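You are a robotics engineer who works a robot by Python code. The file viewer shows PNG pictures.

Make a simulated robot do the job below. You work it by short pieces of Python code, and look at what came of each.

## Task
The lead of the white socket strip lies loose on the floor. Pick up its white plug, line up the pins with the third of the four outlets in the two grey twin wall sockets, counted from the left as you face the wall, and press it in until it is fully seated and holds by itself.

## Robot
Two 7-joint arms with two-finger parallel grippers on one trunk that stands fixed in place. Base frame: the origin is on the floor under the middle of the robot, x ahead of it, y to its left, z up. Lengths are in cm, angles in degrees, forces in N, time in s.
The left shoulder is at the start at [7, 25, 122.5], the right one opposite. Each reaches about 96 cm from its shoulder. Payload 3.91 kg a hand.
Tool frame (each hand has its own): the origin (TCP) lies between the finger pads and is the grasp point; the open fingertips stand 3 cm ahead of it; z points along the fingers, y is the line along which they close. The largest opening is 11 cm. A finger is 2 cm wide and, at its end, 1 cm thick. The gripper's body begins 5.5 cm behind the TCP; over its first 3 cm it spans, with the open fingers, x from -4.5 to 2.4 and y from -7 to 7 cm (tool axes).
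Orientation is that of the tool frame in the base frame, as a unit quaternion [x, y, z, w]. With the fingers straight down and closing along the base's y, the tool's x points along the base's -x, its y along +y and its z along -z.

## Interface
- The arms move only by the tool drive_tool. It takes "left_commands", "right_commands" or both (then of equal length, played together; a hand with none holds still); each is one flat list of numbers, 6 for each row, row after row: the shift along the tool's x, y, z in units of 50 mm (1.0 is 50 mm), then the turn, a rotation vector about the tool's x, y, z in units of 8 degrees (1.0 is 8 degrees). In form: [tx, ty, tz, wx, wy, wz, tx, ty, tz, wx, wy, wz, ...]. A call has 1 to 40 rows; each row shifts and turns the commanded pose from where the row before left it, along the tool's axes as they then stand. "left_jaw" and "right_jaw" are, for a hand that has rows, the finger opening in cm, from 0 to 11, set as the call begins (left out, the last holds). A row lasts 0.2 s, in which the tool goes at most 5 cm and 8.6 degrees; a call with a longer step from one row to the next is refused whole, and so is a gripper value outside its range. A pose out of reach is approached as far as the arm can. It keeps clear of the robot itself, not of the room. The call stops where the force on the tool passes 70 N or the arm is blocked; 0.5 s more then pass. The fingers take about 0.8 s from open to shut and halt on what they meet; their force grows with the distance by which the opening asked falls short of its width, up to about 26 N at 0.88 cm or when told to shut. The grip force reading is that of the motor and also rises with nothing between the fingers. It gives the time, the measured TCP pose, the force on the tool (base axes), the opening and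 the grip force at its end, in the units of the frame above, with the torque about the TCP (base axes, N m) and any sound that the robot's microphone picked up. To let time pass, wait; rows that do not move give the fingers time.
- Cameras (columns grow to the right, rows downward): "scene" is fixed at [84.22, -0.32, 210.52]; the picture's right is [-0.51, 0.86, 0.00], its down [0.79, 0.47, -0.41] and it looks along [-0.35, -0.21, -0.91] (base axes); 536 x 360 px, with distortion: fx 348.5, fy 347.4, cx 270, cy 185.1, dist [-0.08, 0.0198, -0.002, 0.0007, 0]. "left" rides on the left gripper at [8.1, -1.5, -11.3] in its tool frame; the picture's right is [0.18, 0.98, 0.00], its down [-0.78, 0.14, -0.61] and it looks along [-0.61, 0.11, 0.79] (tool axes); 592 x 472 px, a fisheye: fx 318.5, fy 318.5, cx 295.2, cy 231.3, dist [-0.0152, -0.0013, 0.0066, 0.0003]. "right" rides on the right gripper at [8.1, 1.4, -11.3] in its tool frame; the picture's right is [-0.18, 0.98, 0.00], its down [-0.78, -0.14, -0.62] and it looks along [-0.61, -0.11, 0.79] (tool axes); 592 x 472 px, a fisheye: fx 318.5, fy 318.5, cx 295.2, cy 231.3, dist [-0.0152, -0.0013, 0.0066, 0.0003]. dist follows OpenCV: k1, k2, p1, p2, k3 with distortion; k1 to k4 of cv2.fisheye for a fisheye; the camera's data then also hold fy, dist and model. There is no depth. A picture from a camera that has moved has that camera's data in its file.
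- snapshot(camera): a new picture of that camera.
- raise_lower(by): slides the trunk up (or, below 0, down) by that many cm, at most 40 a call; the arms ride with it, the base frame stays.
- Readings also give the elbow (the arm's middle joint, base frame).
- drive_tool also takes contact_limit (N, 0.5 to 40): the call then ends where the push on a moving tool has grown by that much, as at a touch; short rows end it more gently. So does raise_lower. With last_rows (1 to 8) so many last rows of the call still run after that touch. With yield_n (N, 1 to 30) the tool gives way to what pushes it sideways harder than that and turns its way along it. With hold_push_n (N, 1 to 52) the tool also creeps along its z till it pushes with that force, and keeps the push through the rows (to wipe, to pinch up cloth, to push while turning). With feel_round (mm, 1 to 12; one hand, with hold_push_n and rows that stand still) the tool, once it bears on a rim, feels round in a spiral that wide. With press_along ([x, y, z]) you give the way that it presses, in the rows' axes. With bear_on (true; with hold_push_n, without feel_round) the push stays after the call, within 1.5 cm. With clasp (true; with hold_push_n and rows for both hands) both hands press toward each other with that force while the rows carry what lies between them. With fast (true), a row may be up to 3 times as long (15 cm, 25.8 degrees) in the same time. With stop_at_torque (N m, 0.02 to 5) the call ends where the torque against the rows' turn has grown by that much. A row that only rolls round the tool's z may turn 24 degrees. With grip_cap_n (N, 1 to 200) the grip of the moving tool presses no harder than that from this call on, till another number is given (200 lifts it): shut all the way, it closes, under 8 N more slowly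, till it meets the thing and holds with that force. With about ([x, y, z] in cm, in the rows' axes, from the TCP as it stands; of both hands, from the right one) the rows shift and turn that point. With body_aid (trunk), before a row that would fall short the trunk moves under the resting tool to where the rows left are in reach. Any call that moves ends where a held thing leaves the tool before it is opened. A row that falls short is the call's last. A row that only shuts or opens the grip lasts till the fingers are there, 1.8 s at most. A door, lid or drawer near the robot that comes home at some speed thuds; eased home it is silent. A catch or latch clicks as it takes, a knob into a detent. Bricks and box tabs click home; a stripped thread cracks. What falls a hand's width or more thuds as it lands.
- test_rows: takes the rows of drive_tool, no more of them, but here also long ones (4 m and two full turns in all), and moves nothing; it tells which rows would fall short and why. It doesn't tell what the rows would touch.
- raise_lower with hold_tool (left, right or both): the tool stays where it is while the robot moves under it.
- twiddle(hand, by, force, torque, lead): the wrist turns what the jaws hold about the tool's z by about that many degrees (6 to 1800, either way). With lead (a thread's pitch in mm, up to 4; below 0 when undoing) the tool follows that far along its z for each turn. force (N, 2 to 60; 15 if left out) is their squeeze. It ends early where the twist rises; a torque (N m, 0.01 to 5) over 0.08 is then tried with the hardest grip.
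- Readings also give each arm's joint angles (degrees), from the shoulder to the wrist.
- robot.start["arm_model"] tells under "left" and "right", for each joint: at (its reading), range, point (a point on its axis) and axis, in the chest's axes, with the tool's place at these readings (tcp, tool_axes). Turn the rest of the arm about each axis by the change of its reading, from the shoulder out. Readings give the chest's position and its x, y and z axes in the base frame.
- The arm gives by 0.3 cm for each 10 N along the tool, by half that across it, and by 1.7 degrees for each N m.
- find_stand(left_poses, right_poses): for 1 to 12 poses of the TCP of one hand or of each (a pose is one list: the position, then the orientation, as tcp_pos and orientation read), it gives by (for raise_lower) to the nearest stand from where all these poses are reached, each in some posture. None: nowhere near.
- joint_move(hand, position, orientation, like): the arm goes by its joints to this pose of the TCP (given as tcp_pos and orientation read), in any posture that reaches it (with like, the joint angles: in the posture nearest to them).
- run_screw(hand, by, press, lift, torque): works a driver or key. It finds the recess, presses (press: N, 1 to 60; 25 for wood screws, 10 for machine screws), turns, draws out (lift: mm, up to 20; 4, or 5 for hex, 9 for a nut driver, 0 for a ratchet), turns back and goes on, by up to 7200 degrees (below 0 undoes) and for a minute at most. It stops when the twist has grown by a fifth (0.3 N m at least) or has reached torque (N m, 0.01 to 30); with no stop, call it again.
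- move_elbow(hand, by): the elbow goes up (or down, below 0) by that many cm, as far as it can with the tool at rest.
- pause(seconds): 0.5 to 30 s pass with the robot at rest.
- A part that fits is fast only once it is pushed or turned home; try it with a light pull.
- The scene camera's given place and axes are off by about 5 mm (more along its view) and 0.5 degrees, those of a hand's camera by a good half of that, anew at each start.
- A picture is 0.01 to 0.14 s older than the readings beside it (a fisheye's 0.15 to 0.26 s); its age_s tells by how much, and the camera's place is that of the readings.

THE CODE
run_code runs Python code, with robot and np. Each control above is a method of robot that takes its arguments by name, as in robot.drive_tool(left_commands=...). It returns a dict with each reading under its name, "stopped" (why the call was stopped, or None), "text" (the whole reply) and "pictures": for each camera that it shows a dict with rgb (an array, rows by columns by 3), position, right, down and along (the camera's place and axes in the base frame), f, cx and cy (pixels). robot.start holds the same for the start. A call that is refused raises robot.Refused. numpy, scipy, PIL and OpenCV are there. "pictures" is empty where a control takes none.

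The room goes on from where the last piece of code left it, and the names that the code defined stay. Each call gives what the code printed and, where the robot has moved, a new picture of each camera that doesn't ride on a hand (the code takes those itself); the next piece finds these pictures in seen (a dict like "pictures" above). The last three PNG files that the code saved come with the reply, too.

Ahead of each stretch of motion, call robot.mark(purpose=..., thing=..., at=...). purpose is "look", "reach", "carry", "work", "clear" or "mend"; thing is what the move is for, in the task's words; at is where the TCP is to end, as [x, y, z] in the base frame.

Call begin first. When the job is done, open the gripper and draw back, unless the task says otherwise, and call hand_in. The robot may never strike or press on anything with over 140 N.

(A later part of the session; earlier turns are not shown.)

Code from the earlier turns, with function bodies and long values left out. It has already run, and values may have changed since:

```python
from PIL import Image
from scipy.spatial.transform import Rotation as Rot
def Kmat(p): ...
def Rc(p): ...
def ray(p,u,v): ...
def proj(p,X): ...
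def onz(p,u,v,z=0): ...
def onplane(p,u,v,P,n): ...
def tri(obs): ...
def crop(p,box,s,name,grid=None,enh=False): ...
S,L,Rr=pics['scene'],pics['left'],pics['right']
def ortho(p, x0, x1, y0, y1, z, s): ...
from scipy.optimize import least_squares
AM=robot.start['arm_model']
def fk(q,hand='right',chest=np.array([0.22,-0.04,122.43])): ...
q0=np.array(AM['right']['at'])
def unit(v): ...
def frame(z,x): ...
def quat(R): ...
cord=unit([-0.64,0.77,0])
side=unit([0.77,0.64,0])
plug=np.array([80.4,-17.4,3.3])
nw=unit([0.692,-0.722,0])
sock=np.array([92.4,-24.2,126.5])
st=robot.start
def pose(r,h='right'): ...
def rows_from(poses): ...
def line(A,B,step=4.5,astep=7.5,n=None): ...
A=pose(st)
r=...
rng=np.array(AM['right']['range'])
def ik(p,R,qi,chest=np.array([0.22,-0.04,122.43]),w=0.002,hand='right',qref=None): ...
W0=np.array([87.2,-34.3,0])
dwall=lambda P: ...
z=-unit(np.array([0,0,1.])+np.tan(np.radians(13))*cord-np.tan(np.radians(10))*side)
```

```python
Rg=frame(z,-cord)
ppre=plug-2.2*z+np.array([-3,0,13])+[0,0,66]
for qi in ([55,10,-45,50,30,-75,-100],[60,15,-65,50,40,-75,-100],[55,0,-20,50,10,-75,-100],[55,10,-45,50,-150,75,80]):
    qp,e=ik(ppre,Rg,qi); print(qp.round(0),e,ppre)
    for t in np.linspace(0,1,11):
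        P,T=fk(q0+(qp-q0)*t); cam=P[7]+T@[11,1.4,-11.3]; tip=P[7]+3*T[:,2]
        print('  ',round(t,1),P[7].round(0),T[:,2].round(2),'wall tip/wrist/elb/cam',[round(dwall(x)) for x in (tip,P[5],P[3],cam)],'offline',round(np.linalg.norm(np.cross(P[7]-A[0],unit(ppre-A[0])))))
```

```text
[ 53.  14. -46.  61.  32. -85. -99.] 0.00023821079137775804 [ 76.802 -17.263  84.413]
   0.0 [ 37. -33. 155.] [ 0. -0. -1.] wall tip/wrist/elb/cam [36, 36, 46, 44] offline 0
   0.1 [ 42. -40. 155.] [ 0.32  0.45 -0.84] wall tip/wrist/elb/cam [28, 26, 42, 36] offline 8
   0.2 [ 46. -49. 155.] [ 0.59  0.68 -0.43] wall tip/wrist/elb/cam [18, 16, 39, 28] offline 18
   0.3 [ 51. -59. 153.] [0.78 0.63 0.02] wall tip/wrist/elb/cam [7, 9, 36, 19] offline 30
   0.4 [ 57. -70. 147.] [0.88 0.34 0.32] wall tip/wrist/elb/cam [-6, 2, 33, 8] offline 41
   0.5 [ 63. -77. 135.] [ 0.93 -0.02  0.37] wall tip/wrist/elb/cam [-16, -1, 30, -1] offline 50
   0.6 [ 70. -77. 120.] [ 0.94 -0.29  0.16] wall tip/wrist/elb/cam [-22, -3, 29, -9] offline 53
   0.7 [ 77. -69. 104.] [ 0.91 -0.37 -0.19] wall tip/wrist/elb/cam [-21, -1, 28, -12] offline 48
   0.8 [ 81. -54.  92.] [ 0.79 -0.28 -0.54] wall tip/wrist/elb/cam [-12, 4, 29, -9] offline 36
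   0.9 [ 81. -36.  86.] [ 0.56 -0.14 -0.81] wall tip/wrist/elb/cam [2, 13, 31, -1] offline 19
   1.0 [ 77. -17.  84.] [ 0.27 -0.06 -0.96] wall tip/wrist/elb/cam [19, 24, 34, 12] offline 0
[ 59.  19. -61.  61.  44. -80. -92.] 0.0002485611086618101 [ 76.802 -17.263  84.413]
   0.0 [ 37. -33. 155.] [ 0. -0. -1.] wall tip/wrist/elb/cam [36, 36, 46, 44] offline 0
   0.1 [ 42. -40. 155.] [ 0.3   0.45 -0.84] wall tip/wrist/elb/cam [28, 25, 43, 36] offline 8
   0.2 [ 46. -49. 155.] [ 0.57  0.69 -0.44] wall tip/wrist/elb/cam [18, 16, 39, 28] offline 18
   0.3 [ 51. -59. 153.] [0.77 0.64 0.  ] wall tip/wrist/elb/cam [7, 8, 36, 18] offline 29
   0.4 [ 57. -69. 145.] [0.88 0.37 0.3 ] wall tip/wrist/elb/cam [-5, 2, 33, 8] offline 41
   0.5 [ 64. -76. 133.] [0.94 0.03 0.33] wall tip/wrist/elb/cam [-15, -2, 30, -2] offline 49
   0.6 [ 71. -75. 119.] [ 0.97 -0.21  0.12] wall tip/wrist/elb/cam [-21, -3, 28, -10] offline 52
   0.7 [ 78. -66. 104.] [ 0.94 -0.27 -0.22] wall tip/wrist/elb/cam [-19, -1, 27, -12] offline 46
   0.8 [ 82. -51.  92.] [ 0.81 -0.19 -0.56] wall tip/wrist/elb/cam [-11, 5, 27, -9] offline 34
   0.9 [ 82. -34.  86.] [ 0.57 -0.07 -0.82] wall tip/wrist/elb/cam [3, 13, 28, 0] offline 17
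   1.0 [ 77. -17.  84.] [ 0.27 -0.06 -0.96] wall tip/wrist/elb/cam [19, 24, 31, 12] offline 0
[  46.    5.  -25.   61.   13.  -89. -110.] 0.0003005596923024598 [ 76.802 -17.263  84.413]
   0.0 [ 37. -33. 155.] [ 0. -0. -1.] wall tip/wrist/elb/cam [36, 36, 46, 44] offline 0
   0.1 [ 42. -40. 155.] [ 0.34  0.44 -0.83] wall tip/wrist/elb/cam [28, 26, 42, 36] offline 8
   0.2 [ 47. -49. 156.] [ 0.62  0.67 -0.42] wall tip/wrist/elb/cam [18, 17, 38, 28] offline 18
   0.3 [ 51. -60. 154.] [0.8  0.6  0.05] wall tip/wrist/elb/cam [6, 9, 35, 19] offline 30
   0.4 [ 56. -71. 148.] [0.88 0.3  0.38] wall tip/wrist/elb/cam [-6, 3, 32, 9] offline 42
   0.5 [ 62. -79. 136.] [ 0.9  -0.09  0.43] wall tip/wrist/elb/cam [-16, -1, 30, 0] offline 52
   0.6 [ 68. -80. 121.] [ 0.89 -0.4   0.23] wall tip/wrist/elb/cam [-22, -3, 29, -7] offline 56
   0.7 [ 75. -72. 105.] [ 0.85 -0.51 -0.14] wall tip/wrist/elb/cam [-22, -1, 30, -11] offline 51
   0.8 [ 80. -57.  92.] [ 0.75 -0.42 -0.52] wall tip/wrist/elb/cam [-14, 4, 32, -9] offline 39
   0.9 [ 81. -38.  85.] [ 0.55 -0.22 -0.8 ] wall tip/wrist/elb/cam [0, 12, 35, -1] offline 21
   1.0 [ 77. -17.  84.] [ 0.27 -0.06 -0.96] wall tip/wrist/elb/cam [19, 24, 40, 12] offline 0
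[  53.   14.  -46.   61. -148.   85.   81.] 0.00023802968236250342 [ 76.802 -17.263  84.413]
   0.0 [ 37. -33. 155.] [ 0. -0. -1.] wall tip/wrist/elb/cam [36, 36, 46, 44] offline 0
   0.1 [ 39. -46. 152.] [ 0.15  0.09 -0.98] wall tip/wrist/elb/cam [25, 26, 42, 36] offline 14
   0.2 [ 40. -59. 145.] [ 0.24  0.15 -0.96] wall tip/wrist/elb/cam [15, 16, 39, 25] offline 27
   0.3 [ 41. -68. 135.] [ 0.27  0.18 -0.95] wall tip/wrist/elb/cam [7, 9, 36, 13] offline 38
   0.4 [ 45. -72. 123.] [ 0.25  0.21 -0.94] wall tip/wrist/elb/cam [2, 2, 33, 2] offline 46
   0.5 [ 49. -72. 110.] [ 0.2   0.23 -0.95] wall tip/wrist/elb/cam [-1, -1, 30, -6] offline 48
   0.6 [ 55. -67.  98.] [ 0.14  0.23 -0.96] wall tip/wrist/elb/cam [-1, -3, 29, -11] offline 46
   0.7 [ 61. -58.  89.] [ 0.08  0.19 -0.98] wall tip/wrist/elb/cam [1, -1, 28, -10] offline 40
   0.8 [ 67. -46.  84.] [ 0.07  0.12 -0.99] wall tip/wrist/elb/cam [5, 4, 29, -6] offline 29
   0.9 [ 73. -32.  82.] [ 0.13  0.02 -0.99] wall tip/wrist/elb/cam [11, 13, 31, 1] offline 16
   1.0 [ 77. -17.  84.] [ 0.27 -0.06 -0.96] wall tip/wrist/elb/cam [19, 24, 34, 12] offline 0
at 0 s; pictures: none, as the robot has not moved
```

```python
from scipy.optimize import minimize
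m=AM['right']; _pts=np.array(m['point']+[m['tcp']],float); _ax=np.array([unit(a) for a in m['axis']]); _T=np.array(m['tool_axes'],float).T
def fkb(Q,chest=np.array([0.22,-0.04,122.43])):
    Q=np.atleast_2d(Q);n=len(Q);R=np.tile(np.eye(3),(n,1,1));P=np.zeros((n,8,3));P[:,0]=_pts[0]
    for i in range(7):
        R=R@Rot.from_rotvec(np.radians(Q[:,i]-m['at'][i])[:,None]*_ax[i]).as_matrix()
        P[:,i+1]=P[:,i]+R@(_pts[i+1]-_pts[i])
    return P+chest,R@_T
qp,e=ik(ppre,Rg,[55,10,-45,50,30,-75,-100])
def seg(qa,qb,n=15):
    P,T=fkb(qa+(qb-qa)*np.linspace(0,1,n)[:,None]); tcp=P[:,7]
    cam=tcp+T@np.array([11,1.4,-11.3]); tip=tcp+3*T[:,:,2]
    d=unit(tcp[-1]-tcp[0]); off=np.linalg.norm(np.cross(tcp-tcp[0],d),axis=1).max()
    wall=min(dwall(tip).min(),dwall(cam).min(),dwall(P[:,5]).min())
    ln=np.linalg.norm(np.diff(tcp,axis=0),axis=1).sum()
    rot=sum(np.degrees(Rot.from_matrix(T[:-1].transpose(0,2,1)@T[1:]).magnitude()))
    return dict(off=off,wall=wall,len=ln,rot=rot,sink=min(tcp[0,2],tcp[-1,2])-tcp[:,2].min(),xmin=min(tip[:,0].min(),cam[:,0].min(),P[:,5,0].min()),ymax=tip[:,1].max(),ex=P[:,3,0].min())
def cost(q1):
    c=0
    for s in (seg(q0,q1),seg(q1,qp)):
        c+=s['len']+0.15*s['rot']+5*max(0,s['off']-13)**2+5*max(0,s['sink']-1)**2+5*max(0,26-s['xmin'])**2+5*max(0,s['ymax']+5)**2
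    s=seg(q0,q1); c+=5*max(0,22-s['wall'])**2+5*max(0,11.5-seg(q1,qp)['wall'])**2
    return c
bnds=[(-20,100),(0,65),(-120,120),(30,135),(-150,150),(-105,-25),(-160,160)]
res=[]
for s0 in ([10,55,-20,120,0,-50,-120],[0,60,0,125,-30,-40,-130],[20,50,-40,120,40,-60,-110]):
    r=minimize(cost,s0,bounds=bnds,method='L-BFGS-B'); res.append(r); print(r.fun,r.x.round(0)); print({k:round(v,1) for k,v in seg(q0,r.x).items()},{k:round(v,1) for k,v in seg(r.x,qp).items()})
q1=min(res,key=lambda r:r.fun).x
for qa,qb in ((q0,q1),(q1,qp)):
    for t in np.linspace(0,1,7):
        P,T=fk(qa+(qb-qa)*t); print(P[7].round(0),T[:,2].round(2),T[:,0].round(2),P[5].round(0),P[3].round(0))
```

```text
164.62214644984073 [  47.   35.   -4.  135.    7.  -50. -123.]
{'off': np.float64(10.1), 'wall': np.float64(21.0), 'len': np.float64(28.5), 'rot': np.float64(214.7), 'sink': np.float64(0.0), 'xmin': np.float64(26.3), 'ymax': np.float64(-29.8), 'ex': np.float64(4.5)} {'off': np.float64(13.3), 'wall': np.float64(10.5), 'len': np.float64(74.8), 'rot': np.float64(118.3), 'sink': np.float64(0.0), 'xmin': np.float64(37.1), 'ymax': np.float64(-17.4), 'ex': np.float64(32.4)}
163.81710064697774 [  48.   34.   -2.  135.   25.  -50. -132.]
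{'off': np.float64(11.9), 'wall': np.float64(21.2), 'len': np.float64(33.1), 'rot': np.float64(218.3), 'sink': np.float64(0.0), 'xmin': np.float64(26.1), 'ymax': np.float64(-26.2), 'ex': np.float64(4.4)} {'off': np.float64(12.9), 'wall': np.float64(10.6), 'len': np.float64(73.5), 'rot': np.float64(118.2), 'sink': np.float64(0.0), 'xmin': np.float64(36.7), 'ymax': np.float64(-16.8), 'ex': np.float64(33.0)}
164.6576955797921 [  50.   36.   -7.  135.   29.  -53. -113.]
{'off': np.float64(12.6), 'wall': np.float64(21.3), 'len': np.float64(36.0), 'rot': np.float64(228.5), 'sink': np.float64(0.0), 'xmin': np.float64(26.2), 'ymax': np.float64(-23.2), 'ex': np.float64(4.2)} {'off': np.float64(12.4), 'wall': np.float64(10.6), 'len': np.float64(71.5), 'rot': np.float64(108.6), 'sink': np.float64(0.0), 'xmin': np.float64(36.8), 'ymax': np.float64(-16.9), 'ex': np.float64(33.1)}
[ 37. -33. 155.] [ 0. -0. -1.] [-1. -0. -0.] [ 37. -33. 174.] [  8. -47. 156.]
[ 40. -35. 152.] [ 0.3   0.56 -0.77] [-0.95  0.13 -0.27] [ 35. -46. 167.] [  5. -56. 147.]
[ 42. -37. 153.] [ 0.45  0.87 -0.2 ] [-0.88  0.39 -0.27] [ 34. -53. 157.] [  5. -63. 136.]
[ 44. -40. 154.] [0.48 0.79 0.39] [-0.86  0.51  0.02] [ 35. -55. 147.] [  9. -65. 124.]
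[ 48. -41. 153.] [0.52 0.46 0.72] [-0.85  0.32  0.42] [ 38. -50. 140.] [ 15. -63. 113.]
[ 51. -38. 150.] [0.66 0.23 0.72] [-0.71 -0.11  0.69] [ 39. -42. 136.] [ 24. -57. 105.]
[ 52. -27. 146.] [0.8  0.28 0.53] [-0.37 -0.47  0.8 ] [ 37. -32. 135.] [ 33. -47. 102.]
[ 52. -27. 146.] [0.8  0.28 0.53] [-0.37 -0.47  0.8 ] [ 37. -32. 135.] [ 33. -47. 102.]
[ 63. -26. 138.] [0.93 0.27 0.25] [-0.06 -0.56  0.82] [ 45. -31. 134.] [ 34. -45. 101.]
[ 72. -23. 128.] [ 0.96  0.27 -0.07] [ 0.23 -0.62  0.75] [ 53. -29. 130.] [ 35. -43. 101.]
[ 77. -21. 117.] [ 0.89  0.25 -0.38] [ 0.44 -0.66  0.61] [ 60. -25. 124.] [ 36. -40. 100.]
[ 80. -18. 105.] [ 0.73  0.19 -0.65] [ 0.57 -0.69  0.45] [ 66. -22. 118.] [ 37. -38. 100.]
[ 79. -17.  94.] [ 0.52  0.08 -0.85] [ 0.62 -0.73  0.3 ] [ 69. -19. 110.] [ 38. -36. 100.]
[ 77. -17.  84.] [ 0.27 -0.06 -0.96] [ 0.59 -0.77  0.22] [ 72. -16. 103.] [ 39. -33. 100.]
at 0 s; pictures: none, as the robot has not moved
```

```python
q1=np.array([45,34,-6,131,10,-54,-123.]); print({k:round(float(v),1) for k,v in seg(q0,q1).items()})
P,T=fk(q1); print(P[7],T)
s=seg(q0,q1); assert s['off']<16 and s['wall']>17
robot.mark(purpose='reach',thing='white plug',at=[float(v) for v in plug-2.2*z])
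st=robot.joint_move(hand='right',position=[float(v) for v in P[7]],orientation=quat(T),like=[float(v) for v in q1])
print(st['text'])
def snap(c,name=None,s=2):
    p=robot.snapshot(camera=c)['pictures'][c]
    if name:
        im=Image.fromarray(p['rgb']); im.resize((im.width*s,im.height*s),Image.LANCZOS).save(name)
    return p
import time; time.sleep(0.3)
R1=snap('right','r.png')
```

```text
{'off': 12.8, 'wall': 16.0, 'len': 37.2, 'rot': 221.3, 'sink': 0.0, 'xmin': 26.4, 'ymax': -30.1, 'ex': 4.7}
[ 57.185 -30.352 141.686] [[-0.363  0.277  0.89 ]
 [-0.474 -0.877  0.079]
 [ 0.802 -0.393  0.449]]
Traceback (most recent call last):
  File "code10", line 4, in <module>
    s=seg(q0,q1); assert s['off']<16 and s['wall']>17
                         ^^^^^^^^^^^^^^^^^^^^^^^^^^^^
AssertionError
at 0 s; pictures: none, as the robot has not moved
```

```python
q1=np.array([48,34,-2,135,18,-50,-128.]); print({k:round(float(v),1) for k,v in seg(q0,q1).items()})
P,T=fk(q1); print(P[7],T)
s=seg(q0,q1); assert s['off']<16 and s['wall']>17
robot.mark(purpose='reach',thing='white plug',at=[float(v) for v in P[7]])
st=robot.joint_move(hand='right',position=[float(v) for v in P[7]],orientation=quat(T),like=[float(v) for v in q1])
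print(st['text'])
def snap(c,name=None,s=2):
    p=robot.snapshot(camera=c)['pictures'][c]
    if name:
        im=Image.fromarray(p['rgb']); im.resize((im.width*s,im.height*s),Image.LANCZOS).save(name)
    return p
import time; time.sleep(0.3)
R1=snap('right','r.png')
```

```text
{'off': 11.1, 'wall': 21.3, 'len': 30.4, 'rot': 217.5, 'sink': 0.0, 'xmin': 26.2, 'ymax': -28.4, 'ex': 4.4}
[ 51.553 -28.975 146.723] [[-0.443  0.421  0.791]
 [-0.476 -0.859  0.191]
 [ 0.76  -0.292  0.581]]
Traceback (most recent call last):
  File "code11", line 6, in <module>
    st=robot.joint_move(hand='right',position=[float(v) for v in P[7]],orientation=quat(T),like=[float(v) for v in q1])
Refused: it found no way there; nothing moved
at 0 s; pictures: scene
```

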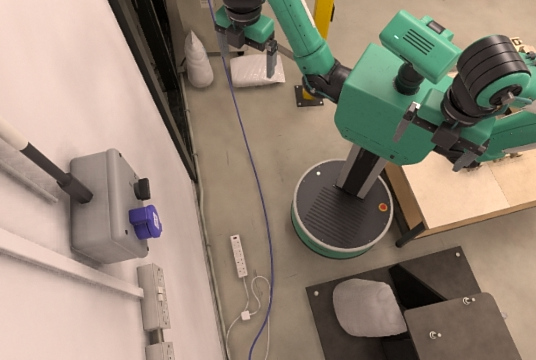

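```python
def chain(ps,**k):
    out=[ps[0]]
    for a,b in zip(ps[:-1],ps[1:]): out+=line(a,b,**k)[1:]
    return out
def yawed(R,a): return Rot.from_euler('z',a,degrees=True).as_matrix()@R
tests={}
Rg1=frame(z,cord)
for nm,via in [('a',[(np.array([36,-33,105.]),A[1])]),('b',[(np.array([38,-40,100.]),A[1])]),('c',[(np.array([36,-35,85.]),A[1])]),
               ('d',[(np.array([52,-25,125.]),frame([.8,.6,0],[0,0,-1]))]),('e',[(np.array([51.5,-29,146.7]),T)])]:
    for sg,RR in ((1,Rg1),(-1,Rg)):
        ps=chain([A]+via+[(ppre,RR)],step=4.9,astep=8.4)
        try: print(nm,sg,len(ps)-1,robot.test_rows(right_commands=rows_from(ps))['text'])
        except Exception as ex: print(nm,sg,ex)
```

```text
a 1 21 right hand would fall short: row 18, 19, 20, 21 (row 18: joint 1, 2 at its end (1 is at the shoulder); short by 4.5 cm and 5.0 degrees; another posture of the arm reaches the last pose; with body_aid the robot looks for a place from which the rows are in reach)
a -1 27 right hand would fall short: row 19, 20, 21, 22, 23, 24, 25, 26, 27 (row 19: joint 1, 7 at its end (1 is at the shoulder); short by 1.9 cm and 5.0 degrees; another posture of the arm reaches the last pose; with body_aid the robot looks for a place from which the rows are in reach)
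b 1 22 right hand would fall short: row 19, 20, 21, 22 (row 19: joint 1, 2 at its end (1 is at the shoulder); short by 4.8 cm and 5.0 degrees; another posture of the arm reaches the last pose; with body_aid the robot looks for a place from which the rows are in reach)
b -1 28 right hand would fall short: row 19, 20, 21, 22, 23, 24, 25, 26, 27, 28 (row 19: joint 7 at its end (1 is at the shoulder); short by 0.8 cm and 2.0 degrees; another posture of the arm reaches the last pose; with body_aid the robot looks for a place from which the rows are in reach)
c 1 25 right hand would fall short: row 20, 21, 22, 23, 24, 25 (row 20: joint 1, 2 at its end (1 is at the shoulder); short by 4.3 cm and 5.0 degrees; another posture of the arm reaches the last pose; with body_aid the robot looks for a place from which the rows are in reach)
c -1 31 right hand would fall short: row 21, 22, 23, 24, 25, 26, 27, 28, 29, 30, 31 (row 21: joint 1, 2 at its end (1 is at the shoulder); short by 1.8 cm and 5.0 degrees; another posture of the arm reaches the last pose; with body_aid the robot looks for a place from which the rows are in reach)
d 1 25 right hand would fall short: row 12, 14, 22, 23, 24, 25 (row 12: joint 5 at its end (1 is at the shoulder); short by 0.6 cm and 2.0 degrees; another posture of the arm reaches the last pose; with body_aid the robot looks for a place from which the rows are in reach)
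d -1 27 right hand would fall short: row 12, 21, 22, 23, 24, 25, 26, 27 (row 12: joint 5 at its end (1 is at the shoulder); short by 0.6 cm and 2.0 degrees; another posture of the arm reaches the last pose; with body_aid the robot looks for a place from which the rows are in reach)
e 1 commands must be a list of 6 to 240 entries
e -1 36 right hand would fall short: row 9, 10, 11, 12, 13, 14, 15, 16, 17, 18, 20, 21, 22, 26, 27, 28, 29, 30, 31, 32, 34, 36 (row 9: joint 6, 7 at its end (1 is at the shoulder); short by 0.9 cm and 9.0 degrees; another posture of the arm reaches the last pose; with body_aid the robot looks for a place from which the rows are in reach)
at 0 s; pictures: scene
```

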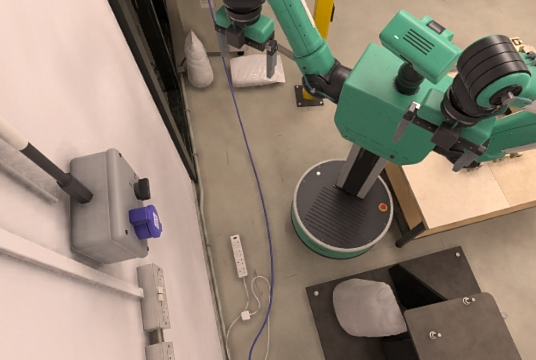

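```python
def cost(q1):
    c=0
    s1,s2=seg(q0,q1),seg(q1,qp)
    for s in (s1,s2):
        c+=s['len']+0.15*s['rot']+5*max(0,s['sink']-1)**2+5*max(0,26-s['xmin'])**2+5*max(0,s['ymax']+5)**2
    c+=5*max(0,s1['off']-16)**2+5*max(0,18-s1['wall'])**2
    return c
cands=[]
for j4 in (130,120,110):
  for j2 in (75,55):
    bnds=[(-20,100),(0,j2),(-120,120),(30,j4),(-150,150),(-105,-30),(-160,160)]
    rs=[minimize(cost,s0,bounds=bnds,method='L-BFGS-B') for s0 in ([10,50,-20,105,0,-50,-120],[60,50,-60,105,40,-60,-110])]
    r=min(rs,key=lambda r:r.fun); cands.append(r.x); P,T=fk(r.x)
    print(j4,j2,round(r.fun),r.x.round(0),{k:round(float(v),1) for k,v in seg(q0,r.x).items()},P[7].round(0),T[:,2].round(2))
```

```text
130 75 139 [  21.   55.  -11.  130.   15.  -30. -141.] {'off': 9.0, 'wall': 17.8, 'len': 43.2, 'rot': 182.6, 'sink': 0.0, 'xmin': 26.4, 'ymax': -29.0, 'ex': 6.3} [ 59. -30. 124.] [0.92 0.33 0.2 ]
130 55 139 [  21.   55.  -10.  130.   15.  -30. -141.] {'off': 9.0, 'wall': 17.8, 'len': 43.1, 'rot': 182.7, 'sink': 0.0, 'xmin': 26.4, 'ymax': -29.0, 'ex': 6.3} [ 59. -30. 124.] [0.92 0.33 0.2 ]
120 75 162 [  60.   56.  -20.  120.    9.  -30. -134.] {'off': 11.3, 'wall': 17.6, 'len': 32.4, 'rot': 185.0, 'sink': 0.0, 'xmin': 25.7, 'ymax': -32.1, 'ex': 2.3} [ 57. -33. 152.] [0.74 0.24 0.63]
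120 55 163 [  60.   55.  -19.  120.    8.  -30. -135.] {'off': 11.3, 'wall': 17.6, 'len': 32.4, 'rot': 185.2, 'sink': 0.0, 'xmin': 25.7, 'ymax': -32.2, 'ex': 2.4} [ 57. -33. 152.] [0.74 0.23 0.63]
110 75 202 [  67.   71.   -8.  110.  -34.  -30. -102.] {'off': 3.9, 'wall': 17.5, 'len': 27.6, 'rot': 197.4, 'sink': 0.0, 'xmin': 25.2, 'ymax': -32.7, 'ex': 0.3} [ 40. -53. 169.] [ 0.29 -0.14  0.95]
110 55 205 [  70.   55.   -4.  110.  -36.  -30. -101.] {'off': 4.8, 'wall': 17.4, 'len': 28.4, 'rot': 207.8, 'sink': 0.0, 'xmin': 24.9, 'ymax': -32.7, 'ex': 1.3} [ 42. -51. 169.] [ 0.21 -0.19  0.96]
at 0 s; pictures: none, as the robot has not moved
```

```python
import time
def snap(c,name=None,s=2):
    p=robot.snapshot(camera=c)['pictures'][c]
    if name:
        im=Image.fromarray(p['rgb']); im.resize((im.width*s,im.height*s),Image.LANCZOS).save(name)
    return p
fl=lambda v:[float(x) for x in v]
q1=np.array([20,52,-14,128,15,-33,-138.]); s=seg(q0,q1); print({k:round(float(v),1) for k,v in s.items()})
P,T=fk(q1); print(P[7],T)
assert s['off']<16 and s['wall']>15
robot.mark(purpose='reach',thing='white plug',at=fl(P[7]))
try:
    st=robot.joint_move(hand='right',position=fl(P[7]),orientation=quat(T),like=fl(q1))
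    print(st['text']); time.sleep(0.3); R1=snap('right','r.png')
except robot.Refused as ex: print(ex)
```

```text
{'off': 11.3, 'wall': 15.5, 'len': 50.1, 'rot': 189.3, 'sink': 0.0, 'xmin': 26.4, 'ymax': -28.1, 'ex': 6.5}
[ 60.515 -29.021 118.519] [[-0.1    0.311  0.945]
 [-0.011 -0.95   0.311]
 [ 0.995  0.021  0.098]]
clock: 4.4
left_tcp_pos: [41.35, 9.37, 158.16]
left_orientation: [-0.002, 1.0, 0.0, -0.002]
left_contact_force: [-0.1, -0.6, -0.8]
left_torque: [0.02, 0.01, -0.02]
left_grip_width: 11.01
left_grip_force: 0.0
left_joint angles: [163.7, 15.0, -119.1, 67.7, 156.1, -115.2, 49.1]
left_elbow: [18.89, 34.06, 159.53]
right_tcp_pos: [60.54, -29.07, 118.48]
right_orientation: [0.661, 0.113, 0.734, -0.109]
right_contact_force: [0.5, -0.2, -0.5]
right_torque: [0.01, 0.0, -0.07]
right_grip_width: 10.98
right_grip_force: 0.0
right_joint angles: [60.4, 74.4, -67.2, 128.7, -19.5, -34.9, -83.4]
right_elbow: [18.27, -62.86, 116.77]
trunk travel left (down, up): [-66.0, 28.0]
chest position: [0.27, -0.09, 122.45]
chest axes: [[1.0, 0.0001, -0.0027], [-0.0001, 1.0, 0.0012], [0.0027, -0.0012, 1.0]]
at 4 s; pictures: scene, r.png
```

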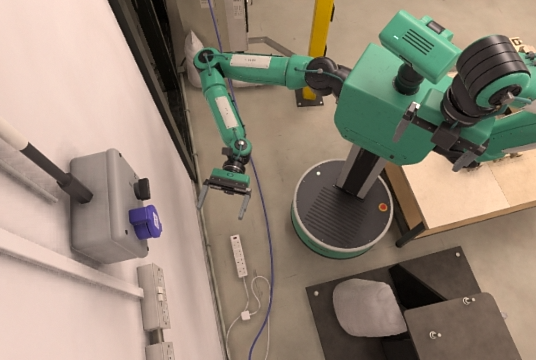

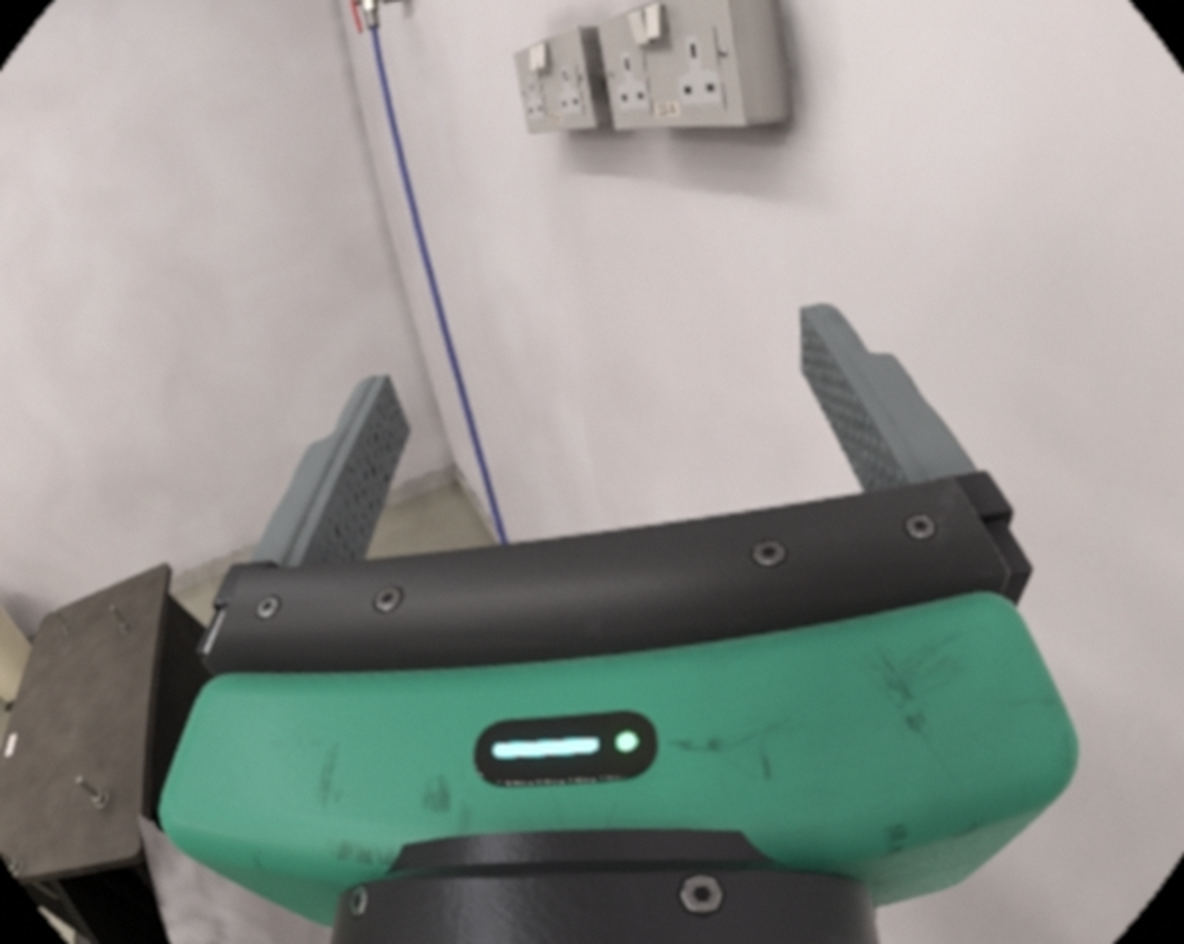

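```python
crop(R1,(250,0,400,80),8,'a.png',10)
A=pose(st)
ps=line(A,(ppre,Rg),step=4.2,astep=7.5)
print(len(ps)-1,robot.test_rows(right_commands=rows_from(ps))['text'])
print([round(min(dwall(p+R@np.array(o)) for o in ([0,7,3],[0,-7,3],[11,1.4,-11.3],[0,0,-19]))) for p,R in ps])
for a,b in [(13,0),(13,5),(13,10),(0,15),(0,20),(25,0)]:
    zz=-unit(np.array([0,0,1.])+np.tan(np.radians(a))*cord-np.tan(np.radians(b))*side)
    ps2=ps+line(ps[-1],(plug-2.2*zz+[0,0,66],frame(zz,-cord)))[1:]
    print(a,b,robot.test_rows(right_commands=rows_from(ps2))['text'])
```

```text
14 every row is in reach
[15, 14, 14, 14, 15, 15, 15, 15, 16, 16, 17, 15, 14, 13, 12]
13 0 right hand would fall short: row 17 (row 17: joint 4 at its end (1 is at the shoulder); short by 0.9 cm and 1.0 degrees; the last pose is in reach with the trunk moved by -5.0 cm; with body_aid the robot looks for a place from which the rows are in reach)
13 5 every row is in reach
13 10 every row is in reach
0 15 every row is in reach
0 20 every row is in reach
25 0 every row is in reach
at 4 s; pictures: scene, a.png
```

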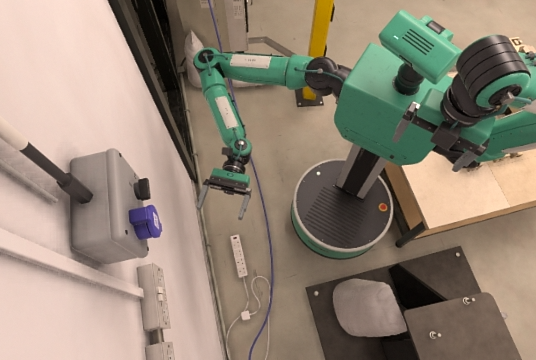

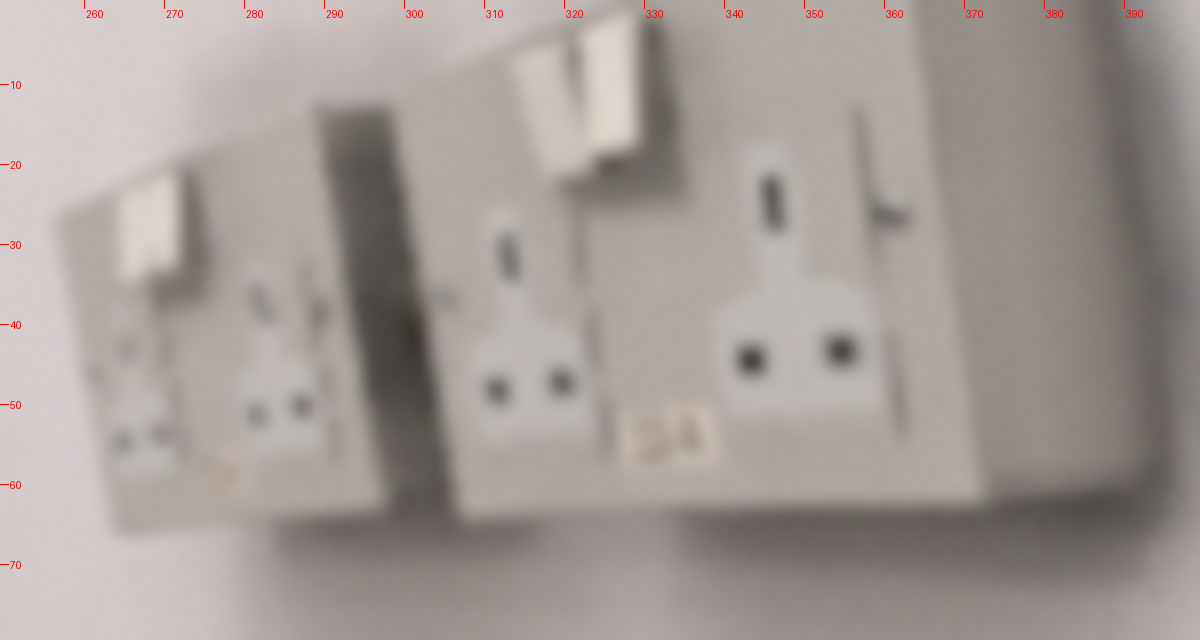

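```python
print('sock corners',tri([(S,170.3,328),(R1,306.5,64.5)]),tri([(S,162.3,268.5),(R1,372.7,62.2)]),tri([(S,164,311.5),(R1,313,31.3)]))
def ease(A,B,step=4.6,astep=8.0,nmin=2,ramp=2):
    (p0,R0),(p1,R1_)=A,B; rv=Rot.from_matrix(R0.T@R1_).as_rotvec()
    need=max(np.linalg.norm(p1-p0)/step,np.degrees(np.linalg.norm(rv))/astep)
    for n in range(nmin,41):
        w=np.array([min(1,(i+1)/(ramp+1),(n-i)/(ramp+1)) for i in range(n)])
        if need*w.max()/w.sum()<=1: break
    ts=np.r_[0,np.cumsum(w)/w.sum()]
    return [(p0+(p1-p0)*t,R0@Rot.from_rotvec(rv*t).as_matrix()) for t in ts]
def show(r): print('stopped',r['stopped']); print('\n'.join(l for l in r['text'].split('\n') if not l.startswith('left_') and not l.startswith('chest axes')))
robot.mark(purpose='reach',thing='white plug',at=fl(ppre-[0,0,66]))
st=robot.drive_tool(right_commands=rows_from(ease(pose(st),(ppre,Rg))),right_jaw=8.0); show(st)
R2=snap('right')
if not st['stopped']:
    st=robot.raise_lower(by=-40); show(st); time.sleep(0.3)
    R3=snap('right','r.png')
```

```text
sock corners (array([ 94.384, -20.507, 123.932]), [0.8, 0.8]) (array([ 84.323, -30.735, 123.953]), [0.62, 0.62]) (array([ 91.81 , -22.809, 128.509]), [0.7, 0.7])
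stopped None
clock: 8.5
right_tcp_pos: [76.68, -17.24, 84.44]
right_orientation: [0.893, -0.427, 0.137, -0.032]
right_contact_force: [0.6, -0.1, 0.0]
right_torque: [0.0, 0.01, 0.03]
right_grip_width: 7.99
right_grip_force: 0.0
right_joint angles: [62.6, 21.2, -69.2, 63.8, 49.9, -77.1, -88.7]
right_elbow: [40.81, -37.86, 105.87]
right joints allow a turn about the tool's z of: [300.0, -90.0]
trunk travel left (down, up): [-66.0, 28.0]
chest position: [0.41, 0.0, 122.47]
stopped None
clock: 14.1
right_tcp_pos: [76.57, -17.31, 44.47]
right_orientation: [0.893, -0.426, 0.138, -0.033]
right_contact_force: [0.1, 0.7, 0.7]
right_torque: [-0.02, -0.01, -0.01]
right_grip_width: 7.99
right_grip_force: 0.1
right_joint angles: [62.9, 21.2, -69.6, 63.6, 50.3, -76.9, -88.7]
right_elbow: [41.09, -37.94, 65.7]
trunk travel left (down, up): [-26.0, 68.0]
chest position: [0.25, -0.1, 82.48]
at 14 s; pictures: scene, r.png
```

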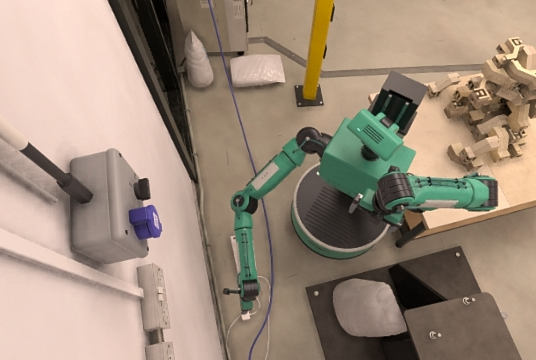

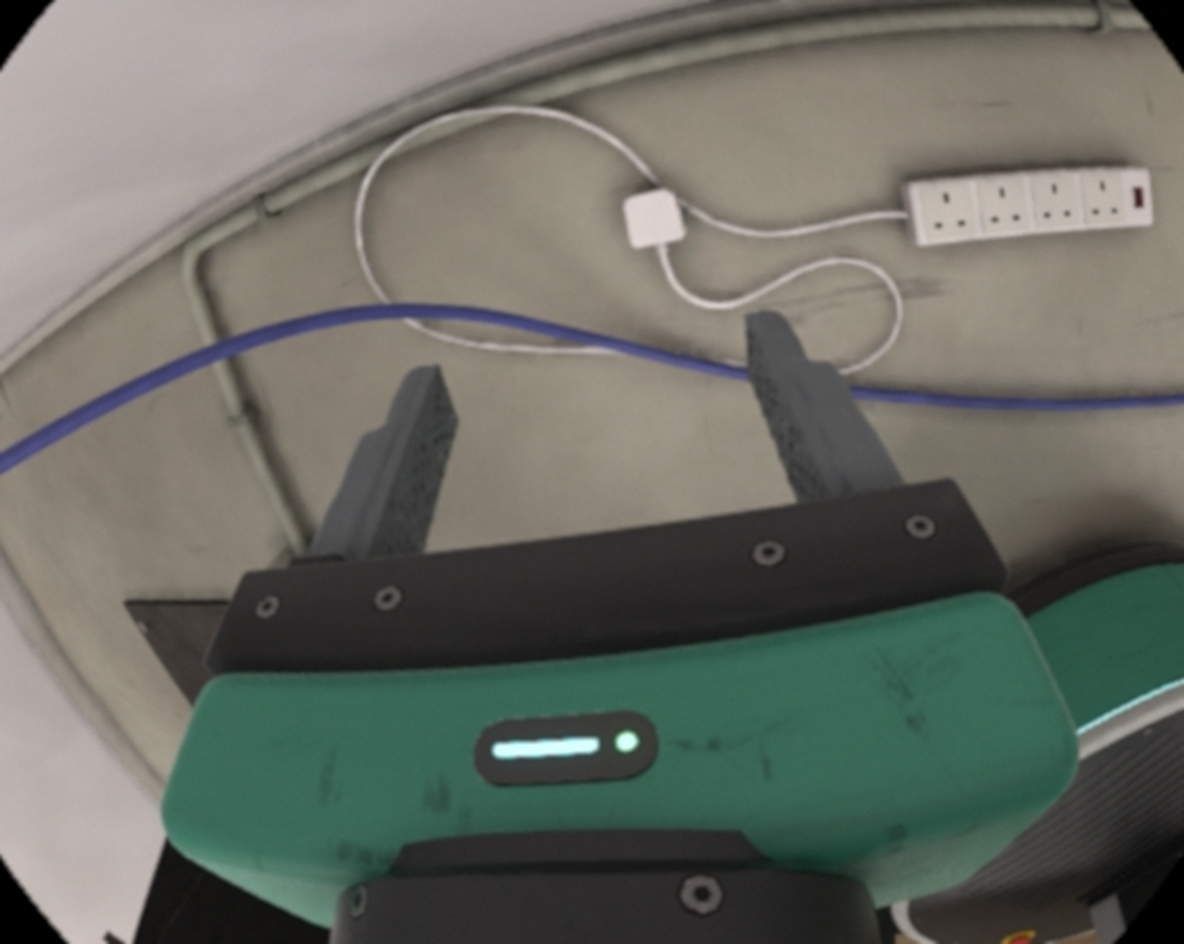

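```python
print('table edge',[onz(S,369,97,z) for z in (40,45)],[onz(S,426,229,z) for z in (40,45)])
print('plug',onz(R3,326.5,109,4.2))
st=robot.raise_lower(by=-26); show(st); time.sleep(0.3)
R4=snap('right','r.png')
uv=proj(R4,onz(R3,326.5,109,4.2)).astype(int); print(uv)
crop(R4,(uv[0]-60,uv[1]-55,uv[0]+60,uv[1]+65),8,'a.png',10)
```

```text
table edge [array([-62.6  , -17.395,  40.   ]), array([-58.295, -16.894,  45.   ])] [array([-0.682, 42.633, 40.   ]), array([ 1.808, 41.373, 45.   ])]
plug [ 80.261 -16.599   4.2  ]
stopped None
clock: 17.7
right_tcp_pos: [76.6, -17.33, 18.66]
right_orientation: [0.893, -0.427, 0.137, -0.032]
right_contact_force: [-0.1, 0.0, 0.1]
right_torque: [0.0, -0.03, 0.02]
right_grip_width: 7.99
right_grip_force: 0.0
right_joint angles: [63.2, 21.2, -70.0, 63.3, 50.6, -76.7, -88.6]
right_elbow: [41.3, -37.92, 39.94]
trunk travel left (down, up): [0.0, 94.0]
chest position: [0.24, 0.11, 56.41]
[287 133]
at 18 s; pictures: scene, r.png, a.png
```

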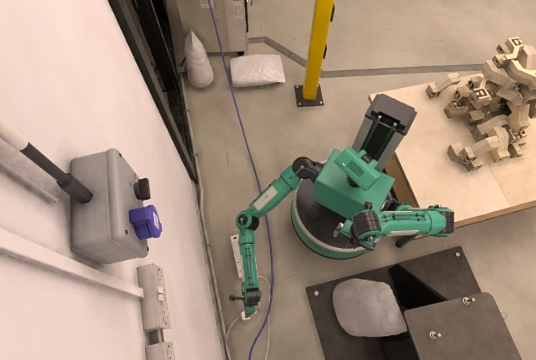

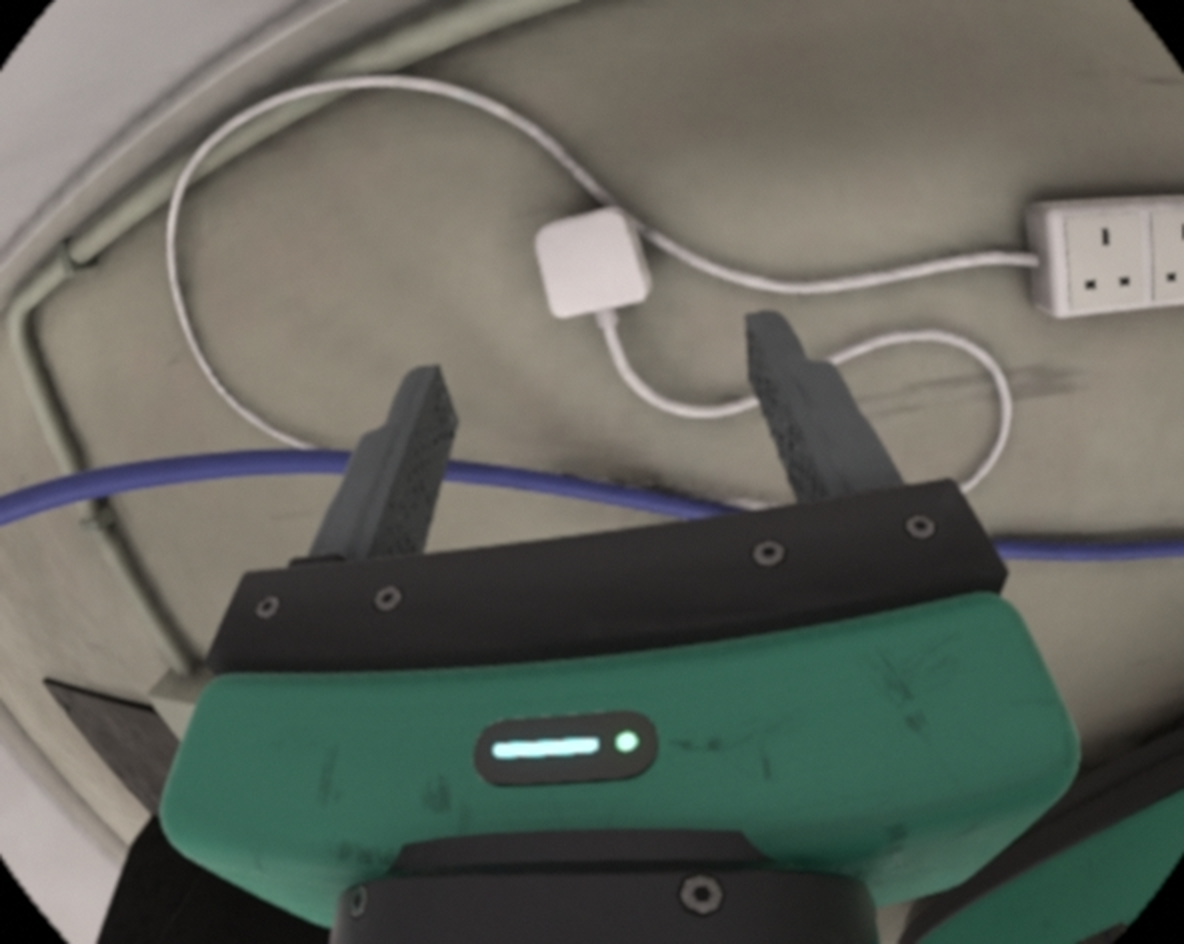

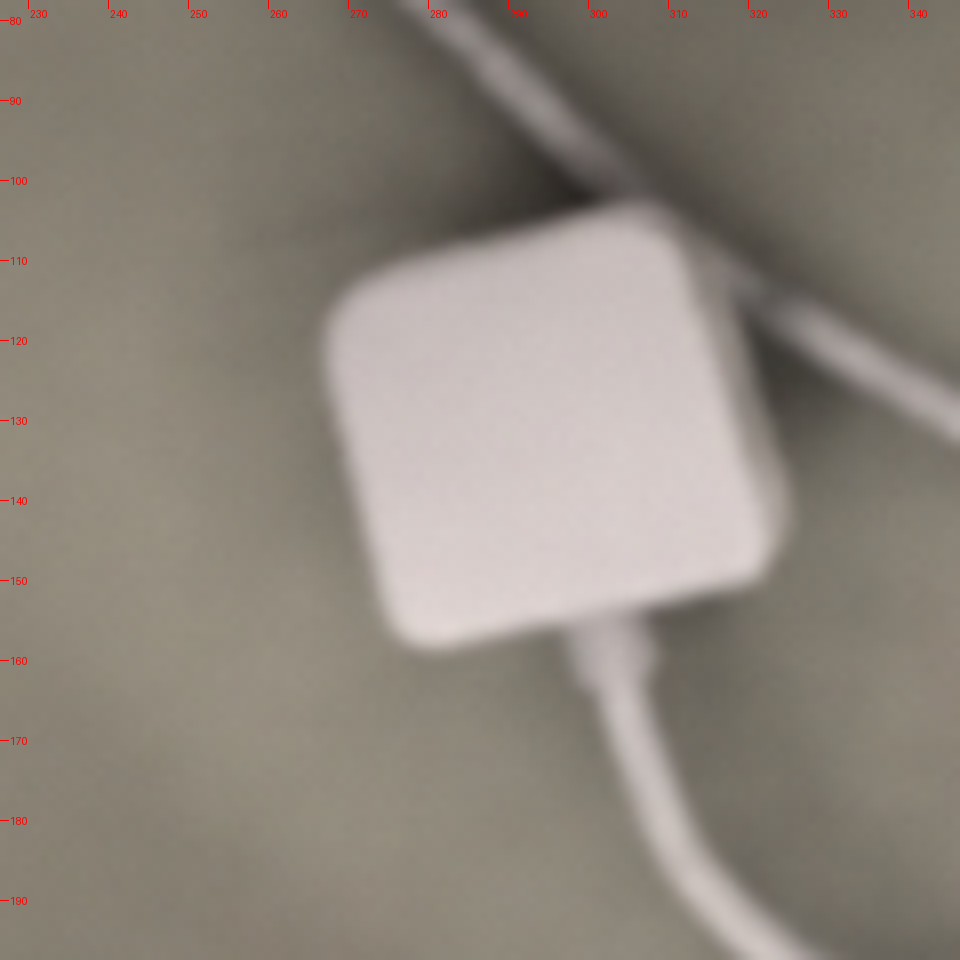

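```python
def avg(c,n=6):
    ps=[robot.snapshot(camera=c)['pictures'][c] for i in range(n)]
    p=dict(ps[-1]); p['rgb']=np.mean([q['rgb'].astype(float) for q in ps],0).round().astype(np.uint8); return p
L4=avg('left',4); st4=st
Image.fromarray(L4['rgb']).resize((1184,944),Image.LANCZOS).save('l.png')
uv=proj(L4,[80.3,-17,3]).astype(int); crop(L4,(uv[0]-25,uv[1]-25,uv[0]+25,uv[1]+25),16,'b.png',5,enh=True)
crop(R3,(295,80,355,140),14,'c.png',5)
print(R3['position'],R4['position'],L4['position'])
```

```text
[ 77.14 -23.71  56.92] [ 77.02 -23.8   30.94] [ 33.24   7.94 103.42]
at 18 s; pictures: l.png, b.png, c.png
```

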